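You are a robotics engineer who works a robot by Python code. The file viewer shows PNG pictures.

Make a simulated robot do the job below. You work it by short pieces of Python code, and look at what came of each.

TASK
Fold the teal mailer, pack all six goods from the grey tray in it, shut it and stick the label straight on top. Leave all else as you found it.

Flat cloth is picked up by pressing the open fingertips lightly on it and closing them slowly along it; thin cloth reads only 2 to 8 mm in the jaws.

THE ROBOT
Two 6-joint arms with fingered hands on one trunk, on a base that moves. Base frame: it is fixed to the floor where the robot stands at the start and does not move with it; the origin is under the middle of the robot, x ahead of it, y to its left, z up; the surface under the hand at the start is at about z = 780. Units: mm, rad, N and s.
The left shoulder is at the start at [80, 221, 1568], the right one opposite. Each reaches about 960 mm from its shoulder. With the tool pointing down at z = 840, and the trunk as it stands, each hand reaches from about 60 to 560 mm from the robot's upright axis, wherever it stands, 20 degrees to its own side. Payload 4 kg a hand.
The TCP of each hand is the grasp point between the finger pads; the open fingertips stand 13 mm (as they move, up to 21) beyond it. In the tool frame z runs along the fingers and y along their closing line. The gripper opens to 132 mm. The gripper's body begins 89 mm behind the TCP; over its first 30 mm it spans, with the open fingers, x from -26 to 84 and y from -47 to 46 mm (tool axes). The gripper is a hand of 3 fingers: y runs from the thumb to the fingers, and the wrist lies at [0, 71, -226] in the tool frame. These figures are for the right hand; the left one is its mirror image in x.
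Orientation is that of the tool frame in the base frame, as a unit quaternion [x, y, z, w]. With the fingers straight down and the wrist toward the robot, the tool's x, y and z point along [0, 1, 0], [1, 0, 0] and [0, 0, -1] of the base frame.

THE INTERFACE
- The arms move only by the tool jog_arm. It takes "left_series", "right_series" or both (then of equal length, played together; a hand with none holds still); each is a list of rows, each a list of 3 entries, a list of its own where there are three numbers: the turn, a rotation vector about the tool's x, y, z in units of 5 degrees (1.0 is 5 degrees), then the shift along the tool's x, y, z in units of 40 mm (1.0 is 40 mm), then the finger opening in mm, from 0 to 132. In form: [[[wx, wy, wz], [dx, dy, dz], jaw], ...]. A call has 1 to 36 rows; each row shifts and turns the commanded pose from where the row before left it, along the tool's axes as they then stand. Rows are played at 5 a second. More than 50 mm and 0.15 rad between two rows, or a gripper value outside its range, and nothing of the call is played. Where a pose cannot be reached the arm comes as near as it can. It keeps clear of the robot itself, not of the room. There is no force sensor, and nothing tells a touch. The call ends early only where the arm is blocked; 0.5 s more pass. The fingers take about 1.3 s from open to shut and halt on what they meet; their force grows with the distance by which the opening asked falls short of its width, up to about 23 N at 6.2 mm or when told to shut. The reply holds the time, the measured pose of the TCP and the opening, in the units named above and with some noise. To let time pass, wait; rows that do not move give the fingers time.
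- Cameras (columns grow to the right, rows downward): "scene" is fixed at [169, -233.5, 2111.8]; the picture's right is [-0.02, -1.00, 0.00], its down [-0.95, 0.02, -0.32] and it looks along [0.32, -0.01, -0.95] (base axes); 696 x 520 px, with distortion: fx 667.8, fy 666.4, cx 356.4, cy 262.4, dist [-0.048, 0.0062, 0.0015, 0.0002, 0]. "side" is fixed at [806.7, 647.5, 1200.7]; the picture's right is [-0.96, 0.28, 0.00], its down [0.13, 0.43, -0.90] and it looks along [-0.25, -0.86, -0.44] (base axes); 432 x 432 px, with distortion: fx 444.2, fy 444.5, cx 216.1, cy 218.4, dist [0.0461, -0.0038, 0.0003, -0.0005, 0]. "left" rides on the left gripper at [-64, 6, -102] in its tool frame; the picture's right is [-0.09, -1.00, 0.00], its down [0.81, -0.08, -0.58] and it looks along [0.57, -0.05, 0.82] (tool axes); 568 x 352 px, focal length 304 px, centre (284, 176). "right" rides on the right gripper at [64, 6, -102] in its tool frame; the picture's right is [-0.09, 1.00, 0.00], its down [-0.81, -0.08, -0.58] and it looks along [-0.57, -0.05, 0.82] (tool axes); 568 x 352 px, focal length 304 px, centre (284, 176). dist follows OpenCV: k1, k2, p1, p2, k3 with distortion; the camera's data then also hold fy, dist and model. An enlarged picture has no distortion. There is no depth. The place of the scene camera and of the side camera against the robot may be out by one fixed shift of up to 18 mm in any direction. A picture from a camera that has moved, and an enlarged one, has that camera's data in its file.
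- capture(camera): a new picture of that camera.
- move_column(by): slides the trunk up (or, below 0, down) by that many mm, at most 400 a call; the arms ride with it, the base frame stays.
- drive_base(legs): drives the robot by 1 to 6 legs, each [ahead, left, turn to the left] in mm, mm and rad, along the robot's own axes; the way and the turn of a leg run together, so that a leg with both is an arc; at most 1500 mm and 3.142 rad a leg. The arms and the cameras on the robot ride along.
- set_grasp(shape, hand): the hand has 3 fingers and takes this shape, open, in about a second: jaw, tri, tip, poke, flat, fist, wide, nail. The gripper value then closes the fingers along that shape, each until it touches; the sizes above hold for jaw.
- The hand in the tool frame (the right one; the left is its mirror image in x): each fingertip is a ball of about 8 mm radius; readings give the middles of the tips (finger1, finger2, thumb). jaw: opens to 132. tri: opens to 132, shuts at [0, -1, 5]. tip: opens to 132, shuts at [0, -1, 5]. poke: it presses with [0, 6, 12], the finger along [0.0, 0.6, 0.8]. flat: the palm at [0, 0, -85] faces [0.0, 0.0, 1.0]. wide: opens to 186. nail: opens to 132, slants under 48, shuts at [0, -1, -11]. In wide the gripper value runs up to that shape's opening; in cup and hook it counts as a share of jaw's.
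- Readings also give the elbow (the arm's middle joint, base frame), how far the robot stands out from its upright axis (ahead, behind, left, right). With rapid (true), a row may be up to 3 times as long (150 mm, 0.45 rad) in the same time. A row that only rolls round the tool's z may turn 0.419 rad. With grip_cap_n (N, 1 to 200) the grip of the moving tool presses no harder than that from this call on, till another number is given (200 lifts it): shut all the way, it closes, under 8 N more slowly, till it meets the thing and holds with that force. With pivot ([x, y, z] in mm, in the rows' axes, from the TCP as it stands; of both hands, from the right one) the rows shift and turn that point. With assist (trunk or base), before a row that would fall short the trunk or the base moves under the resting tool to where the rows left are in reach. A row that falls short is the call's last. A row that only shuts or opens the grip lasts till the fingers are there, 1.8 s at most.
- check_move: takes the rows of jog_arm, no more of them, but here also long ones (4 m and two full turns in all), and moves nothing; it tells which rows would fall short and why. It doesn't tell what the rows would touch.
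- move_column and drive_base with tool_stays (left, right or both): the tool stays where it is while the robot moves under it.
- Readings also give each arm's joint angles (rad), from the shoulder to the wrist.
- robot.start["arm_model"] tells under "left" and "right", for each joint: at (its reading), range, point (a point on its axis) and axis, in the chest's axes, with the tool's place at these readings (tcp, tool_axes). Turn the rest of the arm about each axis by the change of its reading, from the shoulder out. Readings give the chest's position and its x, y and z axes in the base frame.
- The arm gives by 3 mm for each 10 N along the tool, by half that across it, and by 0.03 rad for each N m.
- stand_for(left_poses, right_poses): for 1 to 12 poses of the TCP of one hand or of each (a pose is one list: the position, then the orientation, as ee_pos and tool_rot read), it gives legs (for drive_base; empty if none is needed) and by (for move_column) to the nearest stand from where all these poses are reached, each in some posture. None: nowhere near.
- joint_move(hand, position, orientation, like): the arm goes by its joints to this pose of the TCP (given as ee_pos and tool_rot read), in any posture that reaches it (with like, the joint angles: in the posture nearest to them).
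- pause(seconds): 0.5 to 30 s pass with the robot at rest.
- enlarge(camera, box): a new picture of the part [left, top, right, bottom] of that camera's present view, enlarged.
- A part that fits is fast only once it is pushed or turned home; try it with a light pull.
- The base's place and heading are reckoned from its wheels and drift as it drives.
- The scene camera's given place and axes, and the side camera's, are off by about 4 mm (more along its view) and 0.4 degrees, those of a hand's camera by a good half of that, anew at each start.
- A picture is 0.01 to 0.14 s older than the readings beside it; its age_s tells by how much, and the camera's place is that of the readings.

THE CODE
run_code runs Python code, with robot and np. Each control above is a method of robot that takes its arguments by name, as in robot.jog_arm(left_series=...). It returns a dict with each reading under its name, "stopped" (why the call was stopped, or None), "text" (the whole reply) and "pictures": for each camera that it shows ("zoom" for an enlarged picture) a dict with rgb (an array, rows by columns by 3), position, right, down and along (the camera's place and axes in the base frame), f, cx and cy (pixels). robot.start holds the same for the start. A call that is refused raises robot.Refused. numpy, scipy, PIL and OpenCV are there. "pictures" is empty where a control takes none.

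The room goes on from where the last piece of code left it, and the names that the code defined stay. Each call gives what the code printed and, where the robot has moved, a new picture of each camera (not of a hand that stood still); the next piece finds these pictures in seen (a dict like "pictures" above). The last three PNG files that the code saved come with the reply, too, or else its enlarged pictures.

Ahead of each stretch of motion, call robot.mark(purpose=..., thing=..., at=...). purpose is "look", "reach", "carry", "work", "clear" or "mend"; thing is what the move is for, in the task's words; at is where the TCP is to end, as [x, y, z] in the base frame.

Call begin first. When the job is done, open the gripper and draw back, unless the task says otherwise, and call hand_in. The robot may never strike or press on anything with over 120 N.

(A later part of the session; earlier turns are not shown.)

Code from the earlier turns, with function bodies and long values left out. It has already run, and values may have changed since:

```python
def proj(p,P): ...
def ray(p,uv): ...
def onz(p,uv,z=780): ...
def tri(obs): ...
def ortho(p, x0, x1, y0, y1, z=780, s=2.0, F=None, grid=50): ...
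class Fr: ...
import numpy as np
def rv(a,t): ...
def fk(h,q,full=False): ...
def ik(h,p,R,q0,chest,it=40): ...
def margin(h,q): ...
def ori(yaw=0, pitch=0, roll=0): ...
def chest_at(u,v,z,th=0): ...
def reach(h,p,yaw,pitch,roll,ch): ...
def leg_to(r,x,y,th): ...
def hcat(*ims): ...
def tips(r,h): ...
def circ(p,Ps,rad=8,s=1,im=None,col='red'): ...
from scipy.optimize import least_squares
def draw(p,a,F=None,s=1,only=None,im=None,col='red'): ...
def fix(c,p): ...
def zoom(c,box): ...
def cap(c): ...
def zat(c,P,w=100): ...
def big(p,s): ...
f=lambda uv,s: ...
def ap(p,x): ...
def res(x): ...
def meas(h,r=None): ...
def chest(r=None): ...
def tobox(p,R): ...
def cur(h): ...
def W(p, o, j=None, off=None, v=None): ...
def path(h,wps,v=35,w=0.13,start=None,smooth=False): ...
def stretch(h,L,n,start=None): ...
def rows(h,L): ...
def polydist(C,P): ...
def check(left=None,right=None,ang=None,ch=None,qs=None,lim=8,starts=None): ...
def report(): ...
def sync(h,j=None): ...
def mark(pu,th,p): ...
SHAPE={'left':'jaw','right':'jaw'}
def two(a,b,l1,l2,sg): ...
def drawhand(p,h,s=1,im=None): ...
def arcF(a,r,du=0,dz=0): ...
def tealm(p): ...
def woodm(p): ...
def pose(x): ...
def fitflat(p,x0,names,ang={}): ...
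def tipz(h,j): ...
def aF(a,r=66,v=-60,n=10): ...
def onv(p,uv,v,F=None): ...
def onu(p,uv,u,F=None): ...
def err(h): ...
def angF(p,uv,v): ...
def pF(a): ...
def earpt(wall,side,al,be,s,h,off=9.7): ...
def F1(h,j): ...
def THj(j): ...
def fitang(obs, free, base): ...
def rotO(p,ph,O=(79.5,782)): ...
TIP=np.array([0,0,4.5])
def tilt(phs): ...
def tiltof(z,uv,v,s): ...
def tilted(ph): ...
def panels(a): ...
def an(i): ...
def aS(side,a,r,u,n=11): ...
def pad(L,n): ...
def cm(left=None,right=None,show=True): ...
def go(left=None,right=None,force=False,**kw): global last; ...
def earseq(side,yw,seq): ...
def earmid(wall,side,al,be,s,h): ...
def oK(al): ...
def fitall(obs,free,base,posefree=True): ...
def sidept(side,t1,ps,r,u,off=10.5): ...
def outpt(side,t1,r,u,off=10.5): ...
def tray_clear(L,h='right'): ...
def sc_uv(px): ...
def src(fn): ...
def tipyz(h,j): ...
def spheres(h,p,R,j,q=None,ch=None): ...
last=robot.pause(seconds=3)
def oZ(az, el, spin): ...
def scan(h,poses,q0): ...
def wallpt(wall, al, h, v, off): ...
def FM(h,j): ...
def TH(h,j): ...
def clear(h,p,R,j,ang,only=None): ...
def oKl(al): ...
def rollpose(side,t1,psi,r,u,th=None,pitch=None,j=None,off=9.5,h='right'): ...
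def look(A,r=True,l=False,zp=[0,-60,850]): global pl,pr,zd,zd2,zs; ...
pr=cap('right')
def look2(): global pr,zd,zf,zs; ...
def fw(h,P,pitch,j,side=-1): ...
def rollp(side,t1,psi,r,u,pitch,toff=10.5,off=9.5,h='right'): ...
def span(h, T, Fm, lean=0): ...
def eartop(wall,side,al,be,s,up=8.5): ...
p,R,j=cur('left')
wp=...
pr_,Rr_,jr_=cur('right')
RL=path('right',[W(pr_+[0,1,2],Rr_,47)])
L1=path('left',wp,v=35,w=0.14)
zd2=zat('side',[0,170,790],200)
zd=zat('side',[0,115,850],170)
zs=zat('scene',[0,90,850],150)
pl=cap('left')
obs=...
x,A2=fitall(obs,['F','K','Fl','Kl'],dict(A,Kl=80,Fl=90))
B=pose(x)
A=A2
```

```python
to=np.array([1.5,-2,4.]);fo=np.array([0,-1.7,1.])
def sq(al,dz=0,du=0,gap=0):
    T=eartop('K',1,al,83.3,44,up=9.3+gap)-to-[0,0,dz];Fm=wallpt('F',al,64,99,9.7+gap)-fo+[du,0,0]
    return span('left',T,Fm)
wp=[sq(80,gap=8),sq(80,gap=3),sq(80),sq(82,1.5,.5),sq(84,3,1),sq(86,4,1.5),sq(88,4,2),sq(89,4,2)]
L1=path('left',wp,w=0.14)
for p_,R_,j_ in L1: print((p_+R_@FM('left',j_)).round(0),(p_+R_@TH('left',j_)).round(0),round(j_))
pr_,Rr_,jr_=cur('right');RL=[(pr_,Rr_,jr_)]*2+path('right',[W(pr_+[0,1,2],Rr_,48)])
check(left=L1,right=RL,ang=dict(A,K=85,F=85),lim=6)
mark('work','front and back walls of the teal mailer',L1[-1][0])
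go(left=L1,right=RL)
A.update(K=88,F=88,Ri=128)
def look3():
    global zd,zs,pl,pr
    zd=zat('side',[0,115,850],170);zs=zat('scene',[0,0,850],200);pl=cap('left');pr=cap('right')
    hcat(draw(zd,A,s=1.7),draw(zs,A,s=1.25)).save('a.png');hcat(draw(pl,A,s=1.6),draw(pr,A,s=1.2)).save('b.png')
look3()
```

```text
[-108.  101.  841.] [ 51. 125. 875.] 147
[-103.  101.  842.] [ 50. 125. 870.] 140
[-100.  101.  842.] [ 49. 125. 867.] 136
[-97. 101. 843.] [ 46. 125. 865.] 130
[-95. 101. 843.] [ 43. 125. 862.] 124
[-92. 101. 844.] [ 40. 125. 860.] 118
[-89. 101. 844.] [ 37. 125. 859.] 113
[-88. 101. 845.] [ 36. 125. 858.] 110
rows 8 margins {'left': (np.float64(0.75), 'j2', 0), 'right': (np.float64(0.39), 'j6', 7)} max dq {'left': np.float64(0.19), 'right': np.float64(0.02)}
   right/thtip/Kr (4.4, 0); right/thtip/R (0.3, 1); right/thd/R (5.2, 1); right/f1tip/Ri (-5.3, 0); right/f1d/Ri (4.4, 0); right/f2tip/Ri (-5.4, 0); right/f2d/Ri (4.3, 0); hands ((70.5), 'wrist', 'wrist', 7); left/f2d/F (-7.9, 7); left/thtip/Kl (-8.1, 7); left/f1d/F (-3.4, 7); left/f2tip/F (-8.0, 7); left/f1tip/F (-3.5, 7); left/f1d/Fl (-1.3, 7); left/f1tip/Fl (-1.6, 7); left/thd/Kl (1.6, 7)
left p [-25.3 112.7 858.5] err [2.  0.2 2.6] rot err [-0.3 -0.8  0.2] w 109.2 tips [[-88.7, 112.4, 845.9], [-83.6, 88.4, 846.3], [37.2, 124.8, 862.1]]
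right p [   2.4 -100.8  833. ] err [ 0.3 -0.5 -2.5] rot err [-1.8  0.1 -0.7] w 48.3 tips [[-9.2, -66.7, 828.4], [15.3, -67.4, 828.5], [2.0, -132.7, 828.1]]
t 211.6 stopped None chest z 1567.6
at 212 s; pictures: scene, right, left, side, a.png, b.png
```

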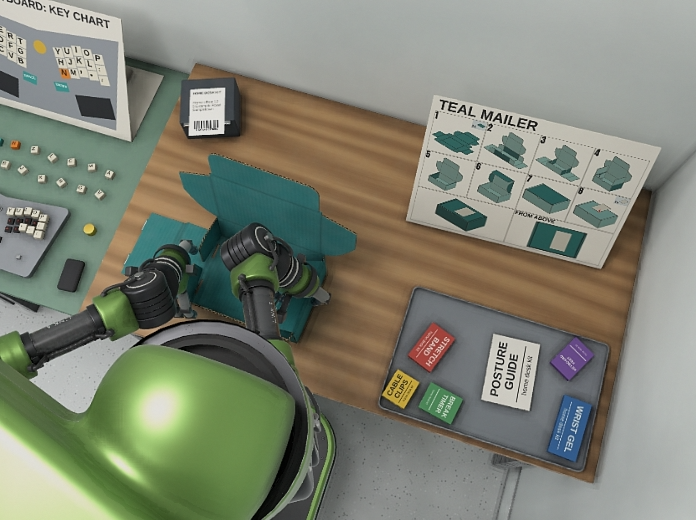

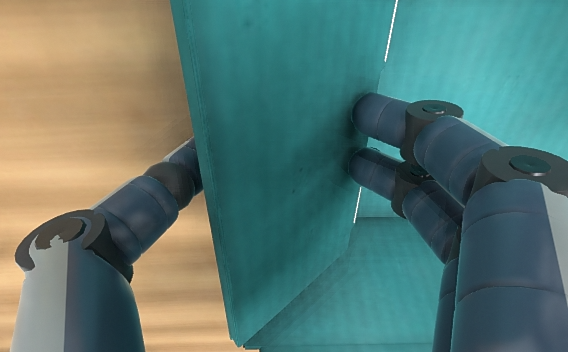

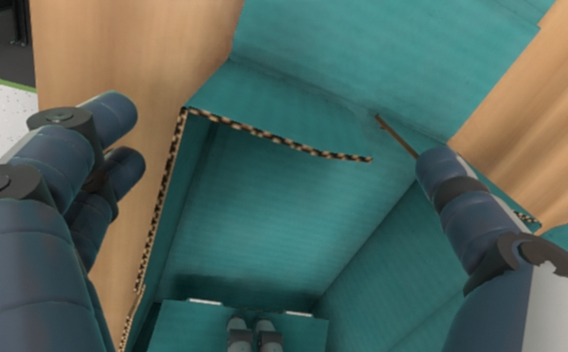

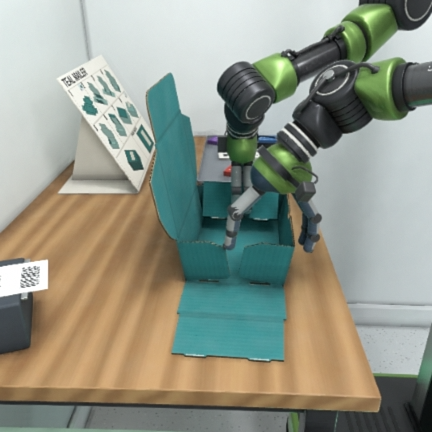

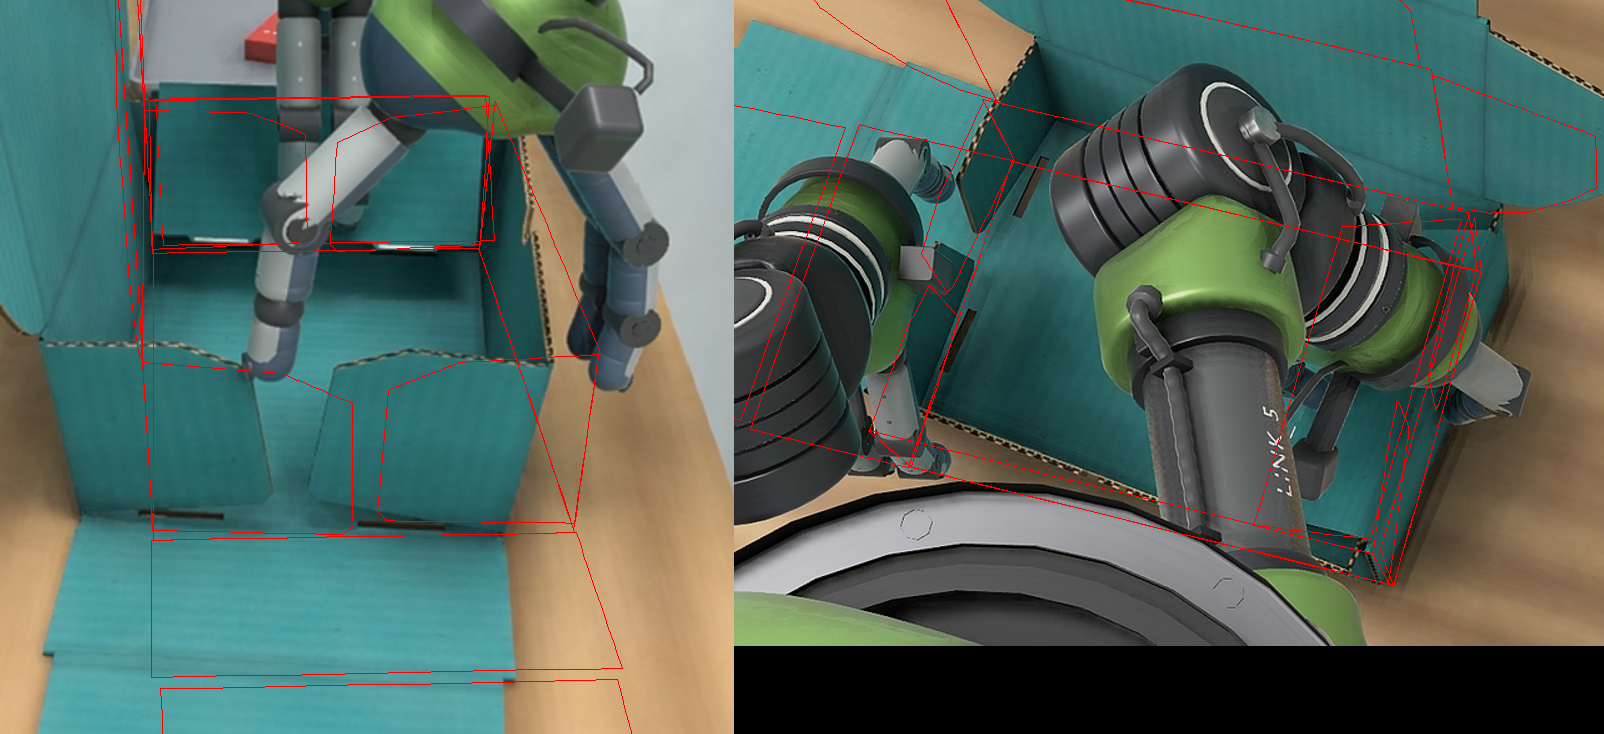

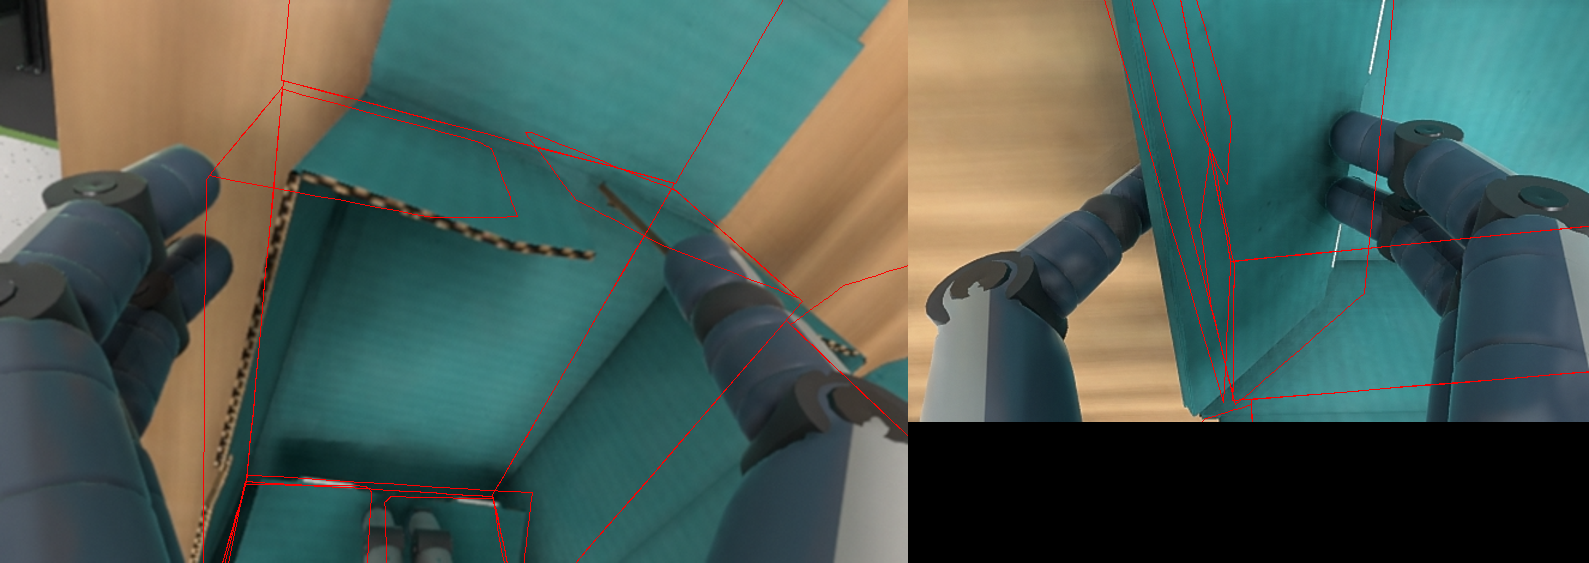

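```python
obs=[(pl,f((293,175),1.6),'F',2),(pl,f((595,256),1.6),'Fl',3),(pl,f((603,182),1.6),'Kl',2),(pl,f((866,360),1.6),'Kl',5),(pl,f((370,90),1.6),'base',1),(pl,f((722,222),1.6),'base',2),(pl,f((864,43),1.6),'L',2),
(zd,f((247,370),1.7),'Kl',3),(zd,f((178,345),1.7),'Kl',4),(zd,f((337,368),1.7),'Fl',3),(zd,f((410,351),1.7),'Fl',4),(zd,f((552,362),1.7),'F',2),(zd,f((42,340),1.7),'K',2),(zd,f((515,679),1.7),'L',1),(zd,f((43,653),1.7),'L',2),(zs,f((1036-734,38),1.25),'K',2),
(zs,f((919-734,411),1.25),'F',2),(zs,f((1353-734,572),1.25),'F',1),(zs,f((1502-734,208),1.25),'K',1),(pr,f((1326-909,298),1.2),'Ri',2),(pr,f((1186-909,408),1.2),'R',2),(zs,f((1376-734,584),1.25),'base',0)]
x,A2=fitall(obs,['F','K','Fl','Kl','R','Ri'],dict(A,F=79,K=79));B=pose(x);A=A2
print(eartop('K',1,A['K'],A['Kl'],38));report()
hcat(draw(zd,A,s=1.7),draw(zs,A,s=1.25)).save('a.png');hcat(draw(pl,A,s=1.6),draw(pr,A,s=1.2)).save('b.png')
tp=B.inv(tips(last,'right'));Fp=tp[:2].mean(0)
s=least_squares(lambda y:sidept(-1,A['R'],A['Ri'],y[0],Fp[0],y[1])-Fp,[50,9]);print('r,off',s.x)
```

```text
[15.36 -4.98 -6.38] {'F': 79.6, 'K': 81.5, 'Fl': 87.1, 'Kl': 84.1, 'R': 88.2, 'Ri': 134.2} res [  0.4   0.4  -1.1  -1.6  -1.4  -0.5  -5.4  -3.1   0.2   1.7  -5.2   2.1
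  -4.4   2.4   0.9   0.8  -0.4   0.4  -0.   -1.    0.8  -0.8   0.3  -1.3
  -0.1  -1.   -0.8  -1.8   0.5  -1.2   1.3  -0.8 -21.6  -8.6   0.4  -1.3
   1.3  -4.3  -1.    1.4   1.1   0.4   4.5  -3. ]
[ 54.32911892 121.40438283 869.1483456 ]
left p [-53.4 112.4 858.5] err [1.9 0.4 2.6] rot err [-0.2 -0.9  0.2] w 109.2 tips [[-116.4, 105.1, 845.9], [-108.7, 81.8, 846.3], [7.3, 131.4, 862.1]]
right p [ -2.2 -96.7 833. ] err [ 0.3 -0.4 -2.5] rot err [-1.8 -0.1 -0.7] w 48.3 tips [[-17.5, -64.1, 828.4], [6.9, -62.0, 828.5], [0.9, -128.4, 828.1]]
t 211.6 stopped None chest z 1567.6
r,off [63.53334056  9.79171544]
at 212 s; pictures: a.png, b.png
```

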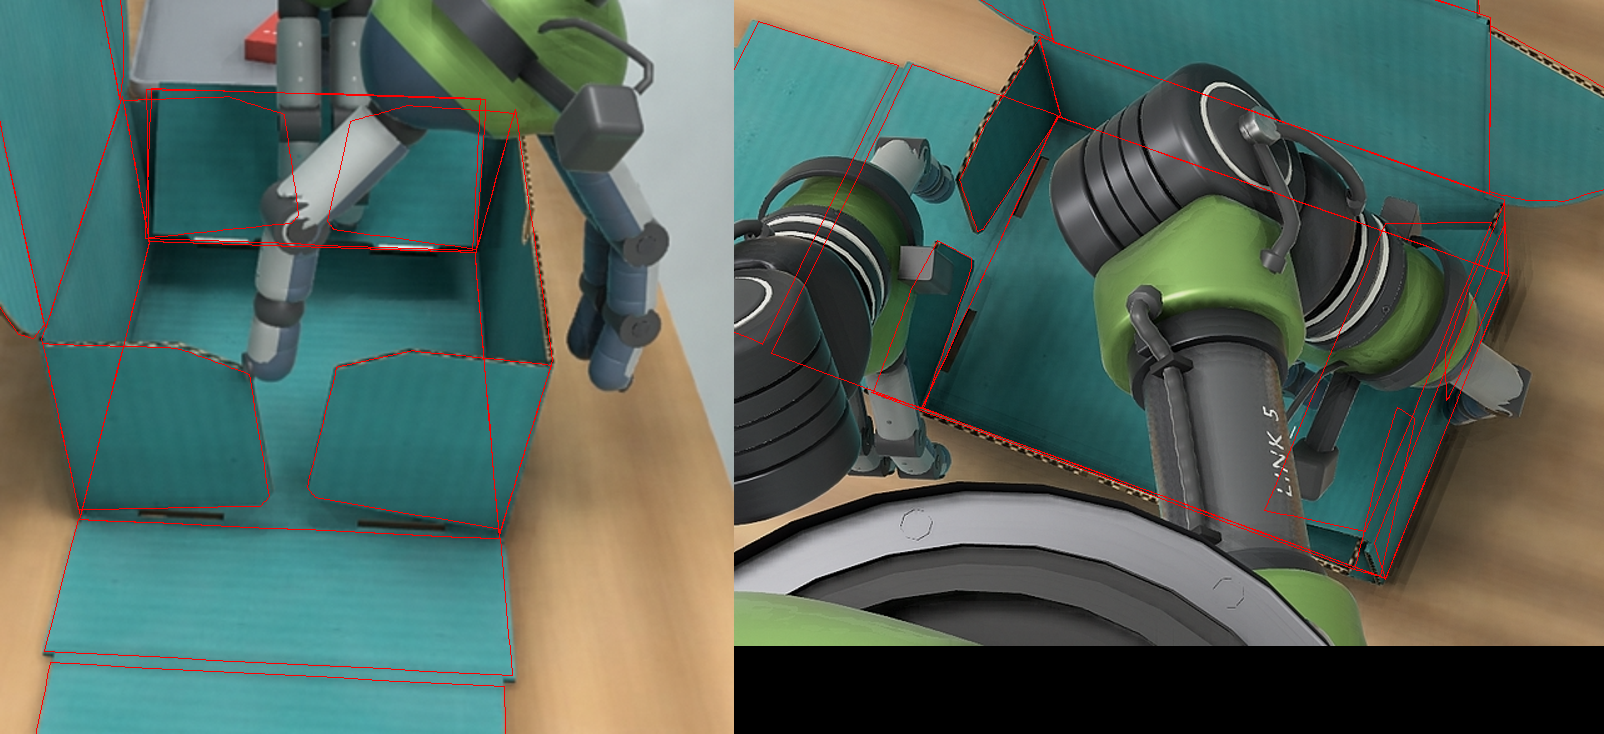

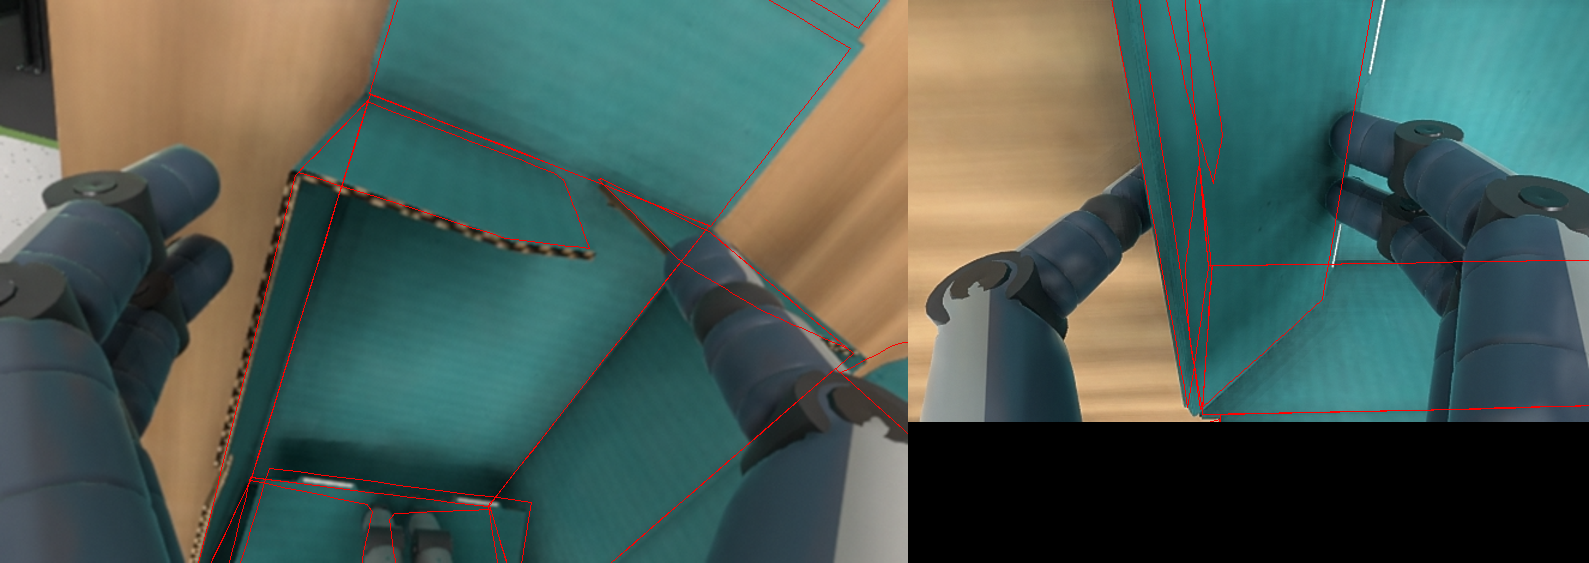

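```python
obs.pop(16)
x,A=fitall(obs,['F','K','Fl','Kl','R','Ri'],A);B=pose(x)
to=np.array([1.5,-0.5,3.7]);fo=np.array([1,0,1.5])
T0=eartop('K',1,A['K'],A['Kl'],38,up=9.3);F0=wallpt('F',A['F'],66,104,9.7);print(T0,F0)
def sq(dT,dF): return span('left',T0-to+dT,F0-fo+dF)
tp=B.inv(tips(last,'left'))
wp=[span('left',tp[2]-to+[8,-1,14],tp[:2].mean(0)-fo+[-2,1,8]),sq([-14,3,15],[-11,-3,10]),sq([0,0,9],[-8,0,6]),sq([0,0,3],[-6,0,3]),sq([0,0,-2],[-5,0,0]),sq([-1,0,-6],[-5,0,-3])]
L1=path('left',wp,w=0.14)
for p_,R_,j_ in L1: print((p_+R_@FM('left',j_)).round(0),(p_+R_@TH('left',j_)).round(0),round(j_))
check(left=L1,ang=A,lim=6)
mark('mend','front and back walls of the teal mailer',L1[-1][0])
go(left=L1[:-2])
pl=cap('left');zd=zat('side',[30,115,860],90);zs=zat('scene',[30,115,860],90)
hcat(circ(zd,tips(last,'left'),8.3,1.6,draw(zd,A,s=1.6)),circ(zs,tips(last,'left'),8.3,1.25,draw(zs,A,s=1.25))).save('a.png');circ(pl,tips(last,'left'),8.3,2.2,draw(pl,A,s=2.2)).save('b.png')
```

```text
[-1.1   2.13 -0.51] {'F': 80.0, 'K': 81.2, 'Fl': 89.1, 'Kl': 85.6, 'R': 86.9, 'Ri': 134.8} res [ 1.6 -2.  -1.  -1.3 -1.3 -0.4 -4.2 -4.   1.  -1.  -4.3  0.9 -2.8  1.2
  0.7  0.6 -0.6  0.5 -0.6 -0.9  0.2 -0.2 -0.   0.1 -0.6 -0.3 -1.4  0.
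 -0.4 -0.4  0.2 -1.4 -2.9 -0.9 -0.6 -3.1 -0.5  0.7  0.6 -0.8  1.  -1.9]
[ 54.72387057 120.40511872 870.05640974] [-100.50693631  104.          845.31507425]
[-115.   91.  852.] [ 14. 129. 873.] 119
[-112.  101.  854.] [ 39. 124. 882.] 139
[-109.  104.  850.] [ 53. 121. 876.] 148
[-107.  104.  847.] [ 53. 121. 870.] 146
[-106.  104.  844.] [ 53. 121. 865.] 145
[-106.  104.  841.] [ 52. 121. 861.] 143
rows 6 margins {'left': (np.float64(0.76), 'j2', 1), 'right': (np.float64(0.39), 'j6', 5)} max dq {'left': np.float64(0.16), 'right': np.float64(0.03)}
   hands ((70.5), 'blk', 'wrist', 1); left/f2d/F (-0.8, 5); left/f1d/F (1.7, 5); left/f2tip/F (5.5, 4); left/f1d/Fl (2.6, 5); left/thtip/Kl (-8.0, 5); left/thd/Kl (1.6, 5)
left p [-27.  112.2 862.5] err [ 0.6 -0.2  4.8] rot err [-0.1 -1.3  0.2] w 146.9 tips [[-107.6, 114.9, 848.4], [-105.6, 91.1, 848.8], [54.3, 120.9, 875.5]]
right p [-4.000e-01 -9.880e+01  8.331e+02] err [ 0.2 -0.4 -2.4] rot err [-1.7 -0.1 -0.6] w 48.0 tips [[-16.0, -67.2, 828.7], [8.3, -66.0, 828.3], [3.1, -130.5, 828.1]]
t 213.0 stopped None chest z 1567.6
at 213 s; pictures: scene, left, side, a.png, b.png
```

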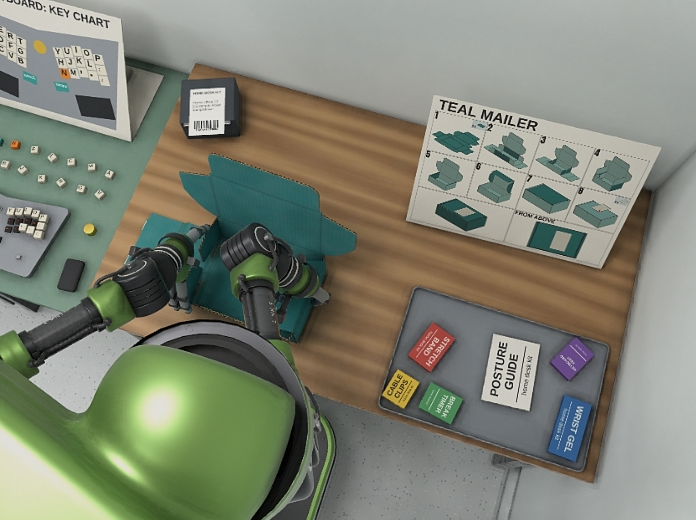

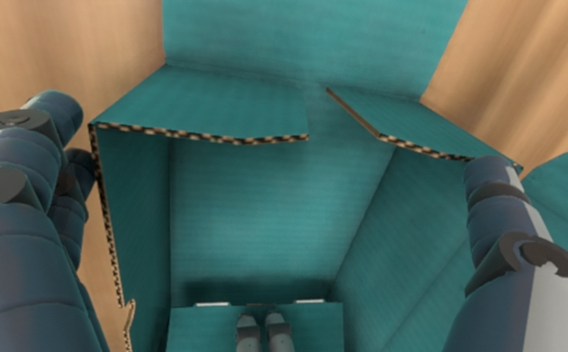

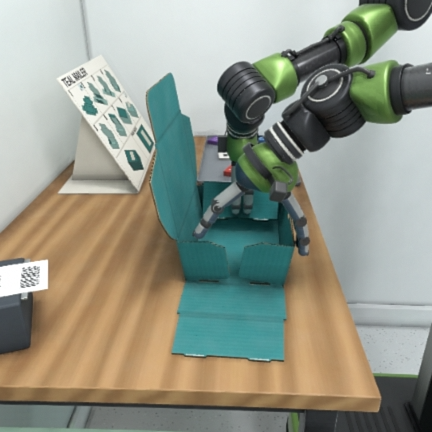

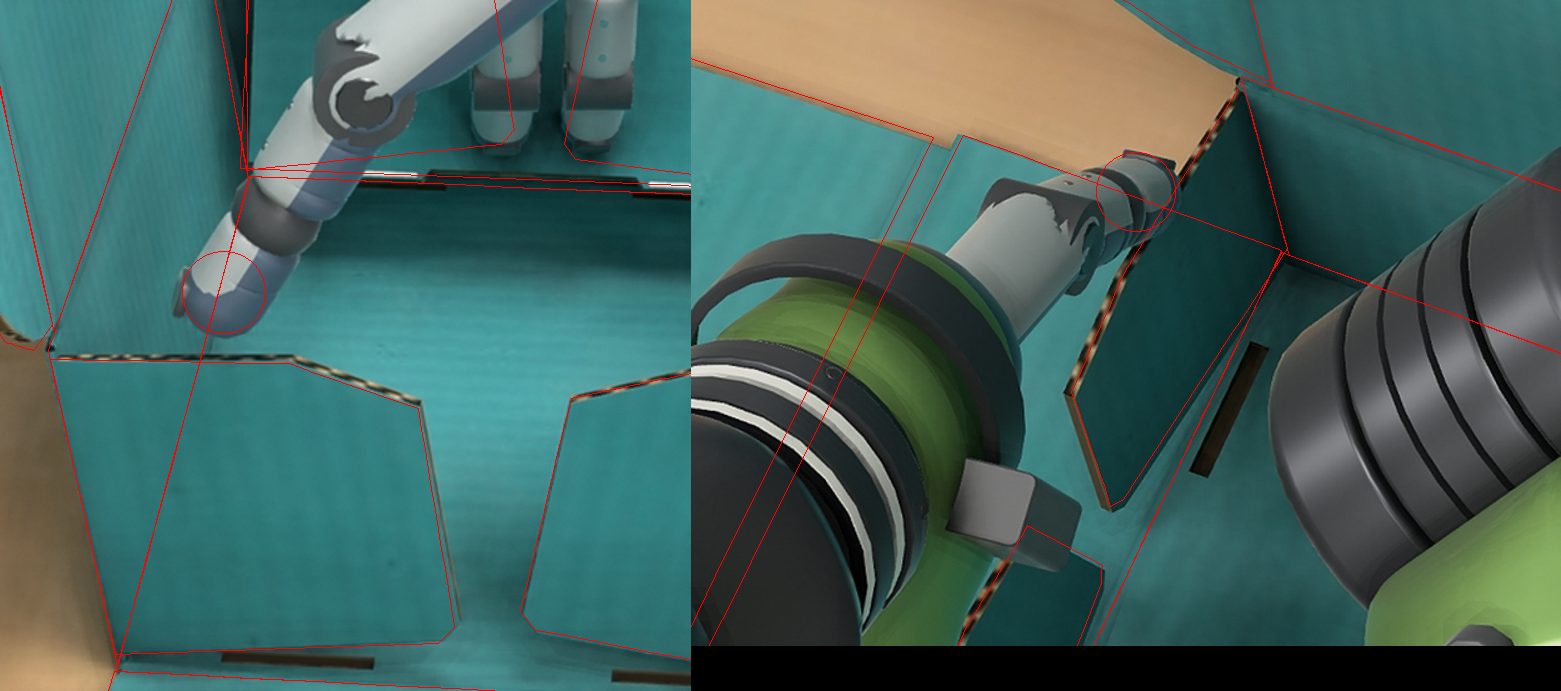

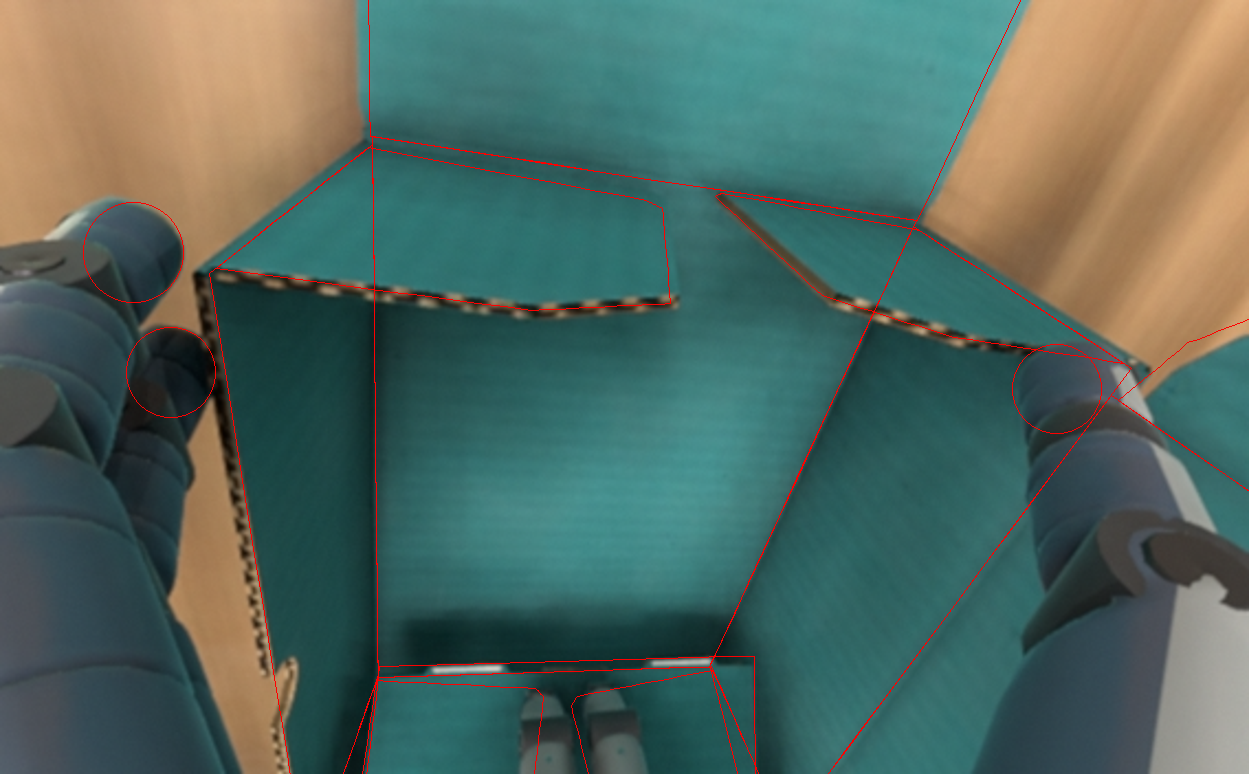

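```python
to=np.array([1.2,0,5.5]);fo=np.array([0,0,2.5])
wp=[sq([0,0,0],[-7,0,1]),sq([0,0,-3.5],[-7,0,-1]),sq([-1,0,-6.5],[-7,0,-3]),sq([-3.5,0,-8],[-7,0,-4]),sq([-6,0,-9],[-7,0,-4])]
L1=path('left',wp,w=0.14)
mark('work','back wall of the teal mailer',L1[-1][0])
go(left=L1)
A.update(K=85)
def look4():
    global zd,pl
    zd=zat('side',[0,115,830],130);pl=cap('left')
    hcat(draw(zd,A,s=1.6),draw(pl,A,s=1.6)).save('a.png')
look4()
```

```text
left p [-27.3 109.8 855.3] err [ 3.4 -2.3  6.5] rot err [ 0.2 -2.   0.1] w 122.9 tips [[-90.4, 115.6, 838.3], [-87.8, 91.7, 839.8], [40.7, 115.8, 859.8]]
right p [  -1.5 -100.1  831.7] err [-0.9 -1.8 -3.8] rot err [-1.7 -0.1 -0.6] w 46.4 tips [[-16.4, -70.5, 826.7], [7.2, -67.4, 826.9], [2.0, -131.8, 826.7]]
t 214.6 stopped None chest z 1566.8
at 215 s; pictures: scene, left, side, a.png
```

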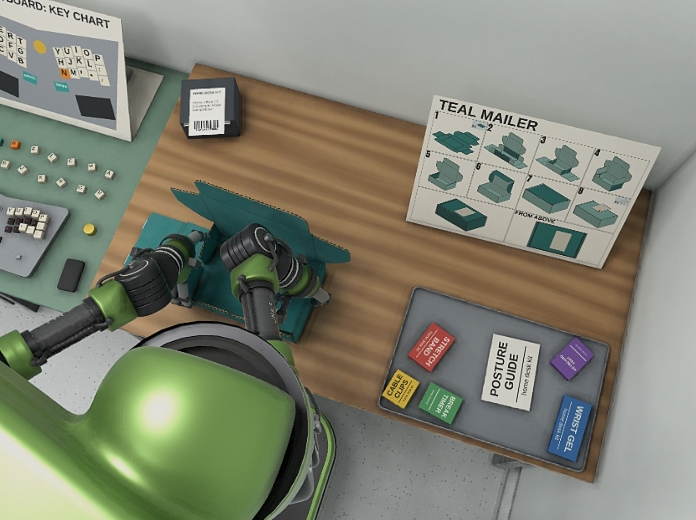

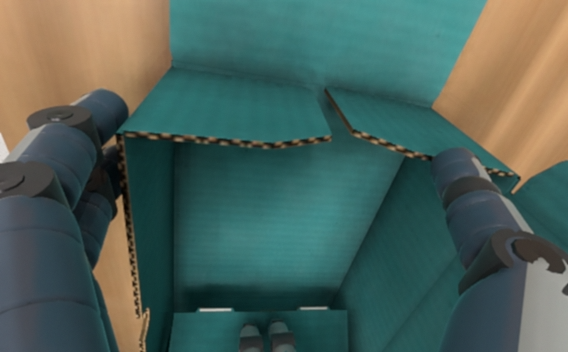

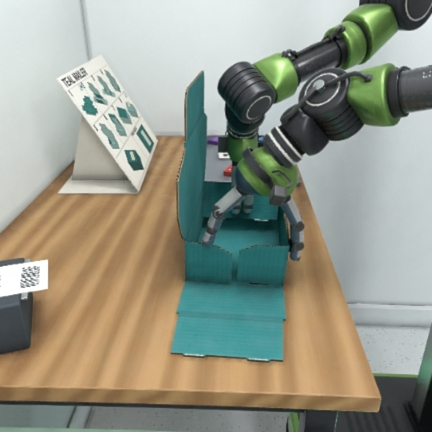

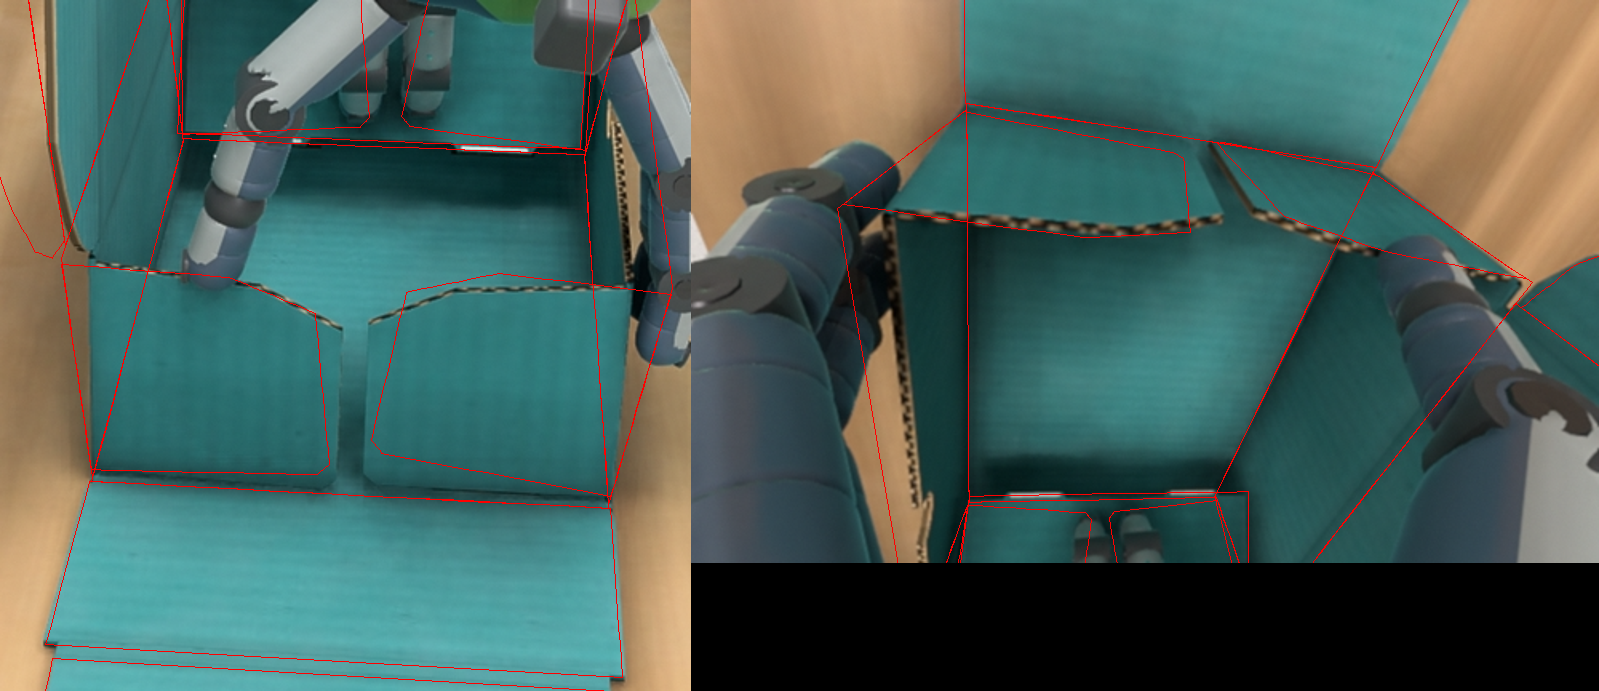

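```python
A.update(K=90,F=90,Kl=98,Fl=90)
RS=[(88,140,63,3,10.5),(89.5,147,62,3,10.5),(90,154,61,3,10),(90,161,60,2,10),(90,167,59,2,10),(90,172,59,2,9.5)]
wp=[rollp(-1,t,ps,r,-1,pt,to_) for t,ps,r,pt,to_ in RS];wp=[(w[0]+[0,0,1.5],)+w[1:] for w in wp]
L1=path('right',wp)
for p,R,j in L1: print((p+R@FM('right',j)).round(1),(p+R@TH('right',j)).round(1),round(j))
check(right=L1,lim=10,ang=dict(A,Ri=180))
mark('work','right side wall of the teal mailer',L1[-1][0])
go(right=L1)
A.update(R=90,Ri=171)
def look5():
    global zd,pl,pr,zl_
    zd=zat('side',[0,-110,820],110);pl=cap('left');pr=cap('right');zl_=zat('left',[0,-110,800],220)
    hcat(draw(zd,A,s=1.6),big(zl_,1.55)).save('a.png');hcat(draw(pl,A,s=1.4),draw(pr,A,s=1.4)).save('b.png')
look5()
```

```text
[ -1.  -67.5 824.7] [  -1.  -131.4  821.9] 47
[ -1.  -72.3 818.3] [  -1.  -130.3  815.8] 41
[ -1.  -78.4 813.7] [  -1.  -129.5  811.5] 34
[ -1.  -85.1 810.4] [  -1.  -129.5  809.3] 27
[ -1.  -91.  808.3] [  -1.  -129.5  807.5] 22
[ -1.  -95.9 806.3] [  -1.  -129.   805.7] 16
rows 6 margins {'left': (np.float64(0.8), 'j2', 0), 'right': (np.float64(0.36), 'j6', 0)} max dq {'left': np.float64(0.06), 'right': np.float64(0.06)}
   right/thtip/Kr (3.1, 5); right/thd/Kr (8.5, 5); right/thtip/R (-1.3, 5); right/thd/R (3.7, 2); right/thtip/Ri (4.7, 5); hands ((71.5), 'blk', 'wrist', 3); right/thd/Ri (9.7, 2); right/f1tip/Fr (3.1, 5); right/f1d/Fr (9.6, 5); right/f1tip/Ri (9.9, 5); right/f2tip/Ri (9.9, 5)
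left p [-30.7 112.2 852.5] err [0.  0.  3.7] rot err [ 0.1 -1.5  0.3] w 136.4 tips [[-107.2, 115.8, 839.5], [-105.3, 91.7, 839.9], [48.1, 120.9, 861.3]]
right p [-5.000e-01 -1.107e+02  8.129e+02] err [0.5 1.4 2.1] rot err [-1.6 -0.5 -0.6] w 17.5 tips [[-12.5, -97.1, 810.2], [11.4, -97.6, 809.8], [-0.8, -119.9, 813.3]]
t 216.9 stopped None chest z 1566.9
at 217 s; pictures: scene, right, left, side, a.png, b.png
```

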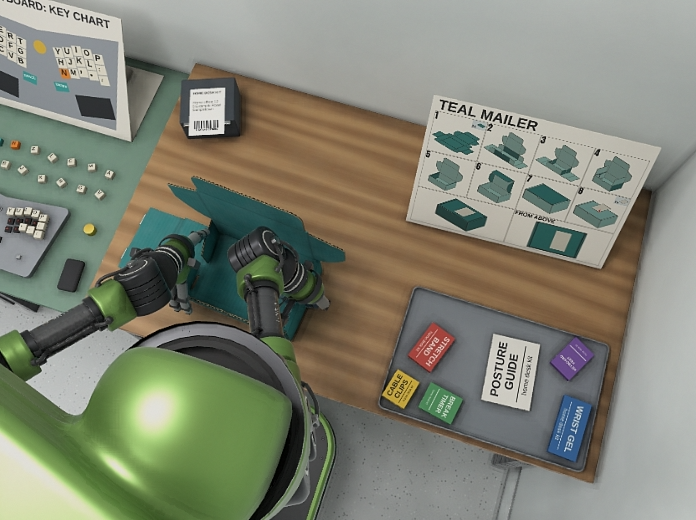

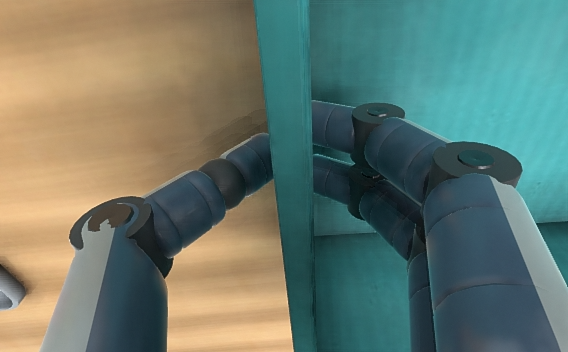

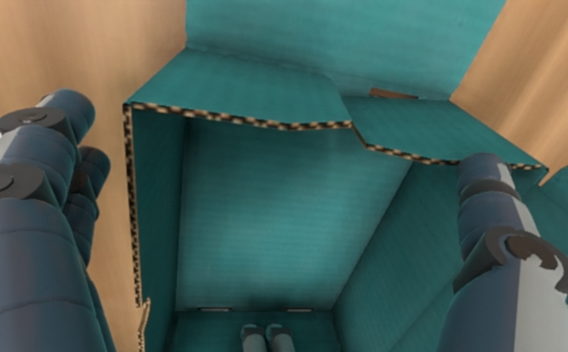

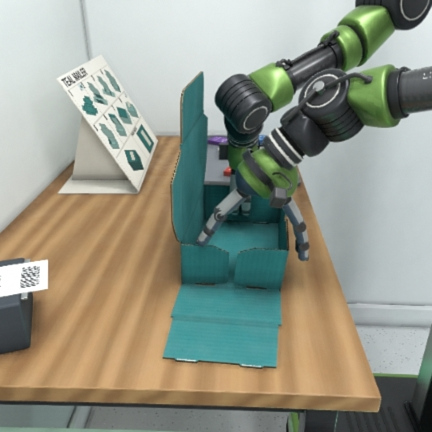

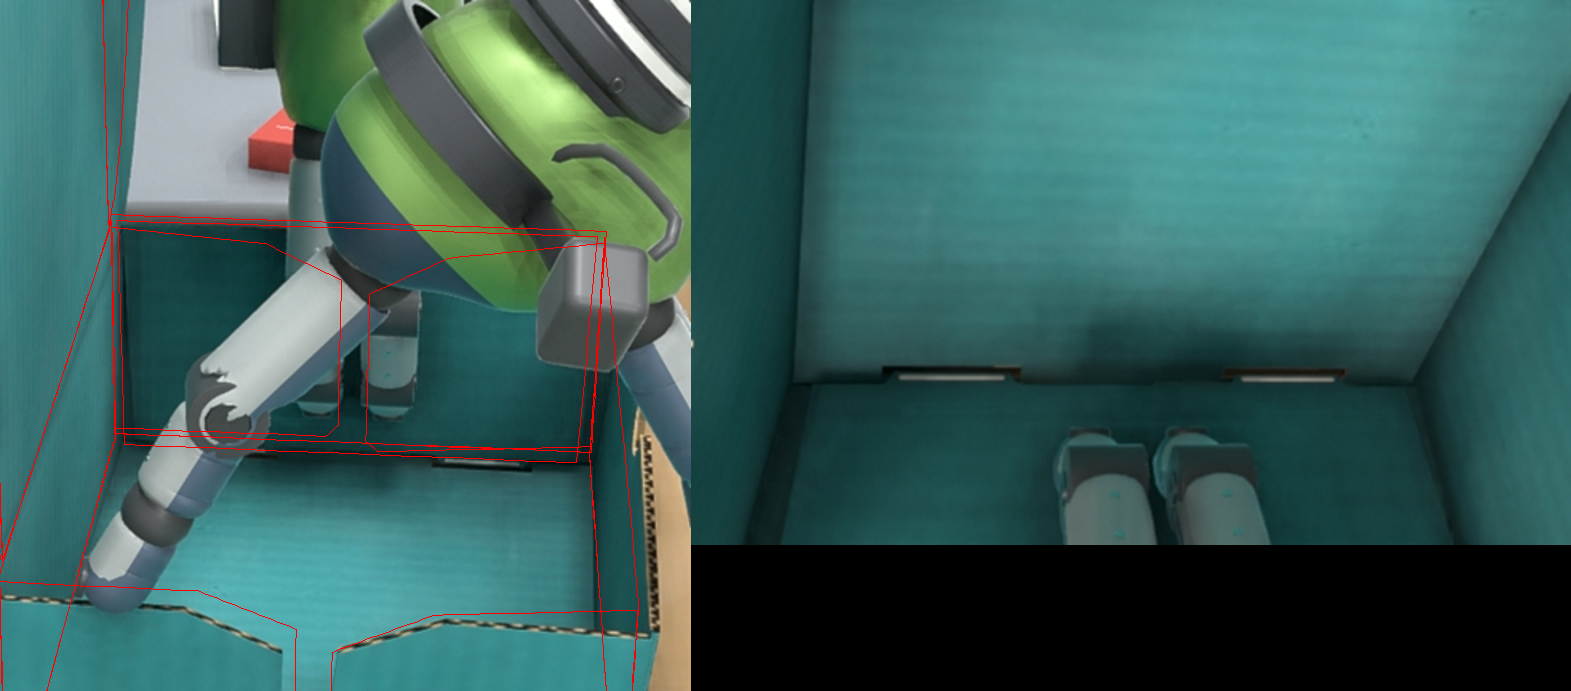

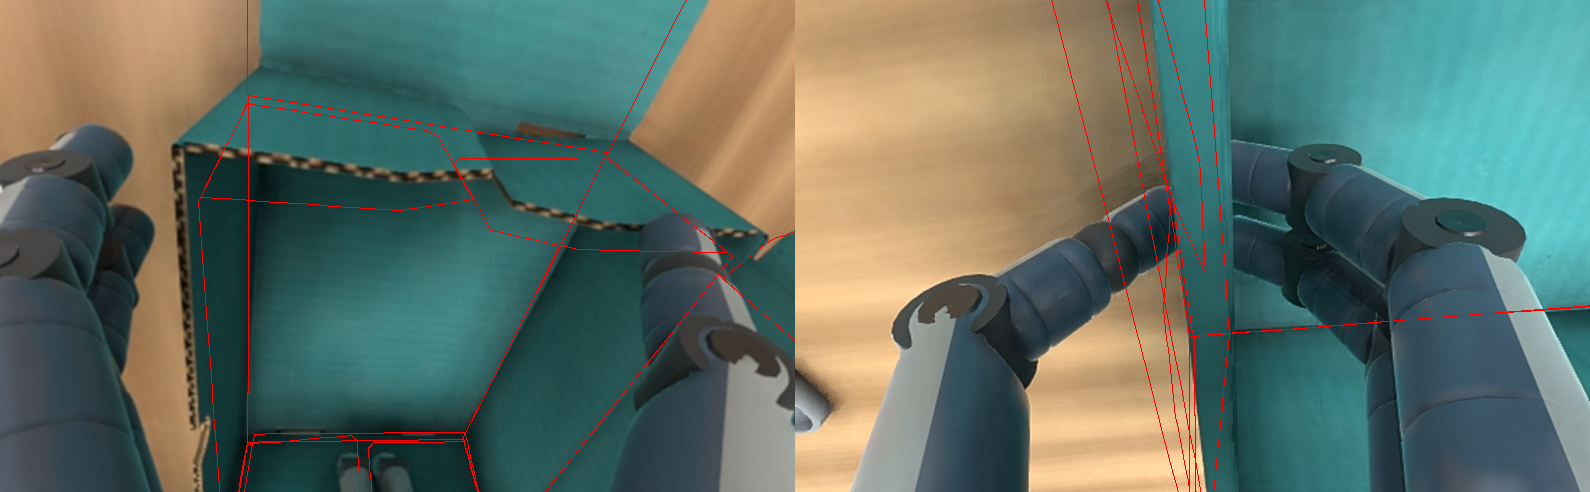

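```python
print(last['text'])
z1=zoom('left',[185,285,280,344]);z2=zoom('left',[255,285,350,344]);z3=zat('side',[-40,-105,785],72)
hcat(big(z1,1.3),big(z2,1.3)).save('a.png');big(z3,2).save('b.png')
```

```text
t: 216.9
left_ee_pos: [584.4, 90.8, 852.5]
left_tool_rot: [-0.608, 0.791, -0.053, 0.04]
left_width: 136.4
left_shape: wide
left_fingertips: [[-12.0, 76.7, 2.8], [12.1, 77.4, 2.4], [0.0, -79.7, 1.8]]
left_joint angles: [-0.588, -0.361, 0.0, 1.637, -0.749, -0.705, -2.058]
left_elbow: [292.6, 365.6, 1203.5]
right_ee_pos: [531.9, -127.9, 812.9]
right_tool_rot: [0.189, 0.982, 0.003, 0.005]
right_width: 17.5
right_shape: jaw
right_fingertips: [[12.2, 13.5, 2.7], [-11.7, 13.2, 3.3], [0.2, -9.2, -0.5]]
right_joint angles: [-0.513, 0.0, 0.0, 1.218, -0.567, -1.625, -0.902]
right_elbow: [253.1, -123.9, 1193.6]
right joints allow a turn about the tool's z of: [4.189, -1.745]
trunk travel left (down, up): [-821.0, 19.0]
robot x, y, heading: [208.1, 101.4, -0.315]
stands out: [454.0, 290.0, 350.0, 317.0]
chest position: [209.2, 105.2, 1566.9]
chest axes: [[0.9508, -0.3098, 0.0002], [0.3098, 0.9508, -0.0011], [0.0002, 0.0011, 1.0]]
at 217 s; pictures: a.png, b.png
```

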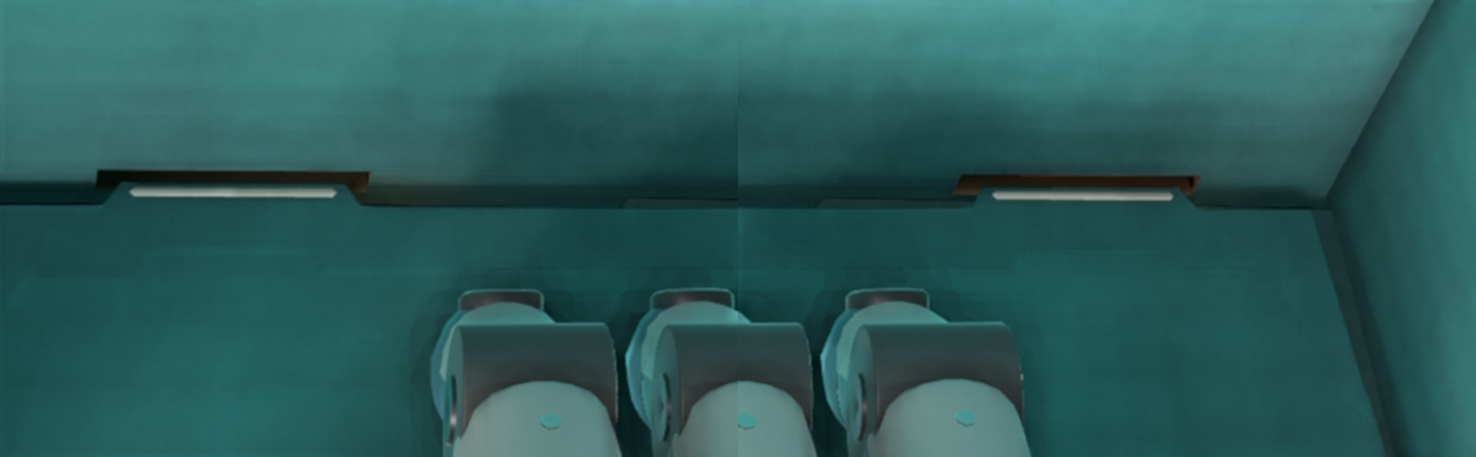

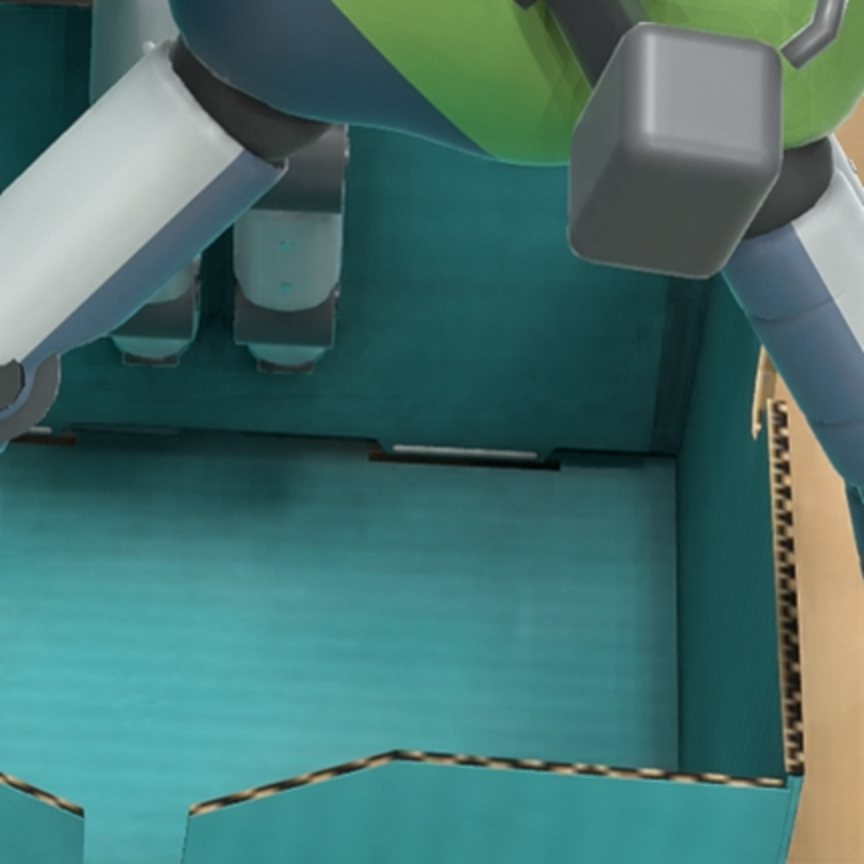

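```python
p,R,j=cur('right');P=p+R@TIP
wp=[W(P+[0,0,-2],(90,0,0),0,TIP),W(P+[0,0,-5],(90,-3,0),0,TIP),W(P+[0,0,-7],(90,-6,0),0,TIP)]
L1=path('right',wp)
check(right=L1,lim=5)
mark('work','tabs of the right side wall',L1[-1][0])
go(right=L1);print([l for l in last['text'].split('\n') if 'click' in l.lower() or 'hear' in l.lower() or 'sound' in l.lower()])
def tabs():
    z1=zoom('left',[185,285,280,344]);z2=zoom('left',[255,285,350,344]);z3=zat('side',[-40,-105,785],72)
    hcat(big(z1,1.3),big(z2,1.3)).save('a.png');big(z3,2).save('b.png')
tabs()
```

```text
rows 3 margins {'left': (np.float64(0.81), 'j2', 0), 'right': (np.float64(0.35), 'j6', 2)} max dq {'left': np.float64(0.05), 'right': np.float64(0.06)}
   hands ((39.4), 'blk', 'wrist', 2)
left p [-29.8 112.8 852.2] err [0.8 0.7 3.4] rot err [ 0.1 -1.3  0.3] w 142.1 tips [[-107.4, 116.3, 838.8], [-104.5, 92.4, 839.8], [48.2, 121.4, 861.4]]
right p [-4.000e-01 -1.113e+02  8.079e+02] err [0.6 0.2 4.2] rot err [-1.6 -0.4 -0.8] w 14.6 tips [[-12.4, -101.0, 804.2], [11.7, -102.2, 804.3], [-0.2, -121.6, 806.8]]
t 218.3 stopped None chest z 1567.0
[]
at 218 s; pictures: scene, right, left, side, a.png, b.png
```

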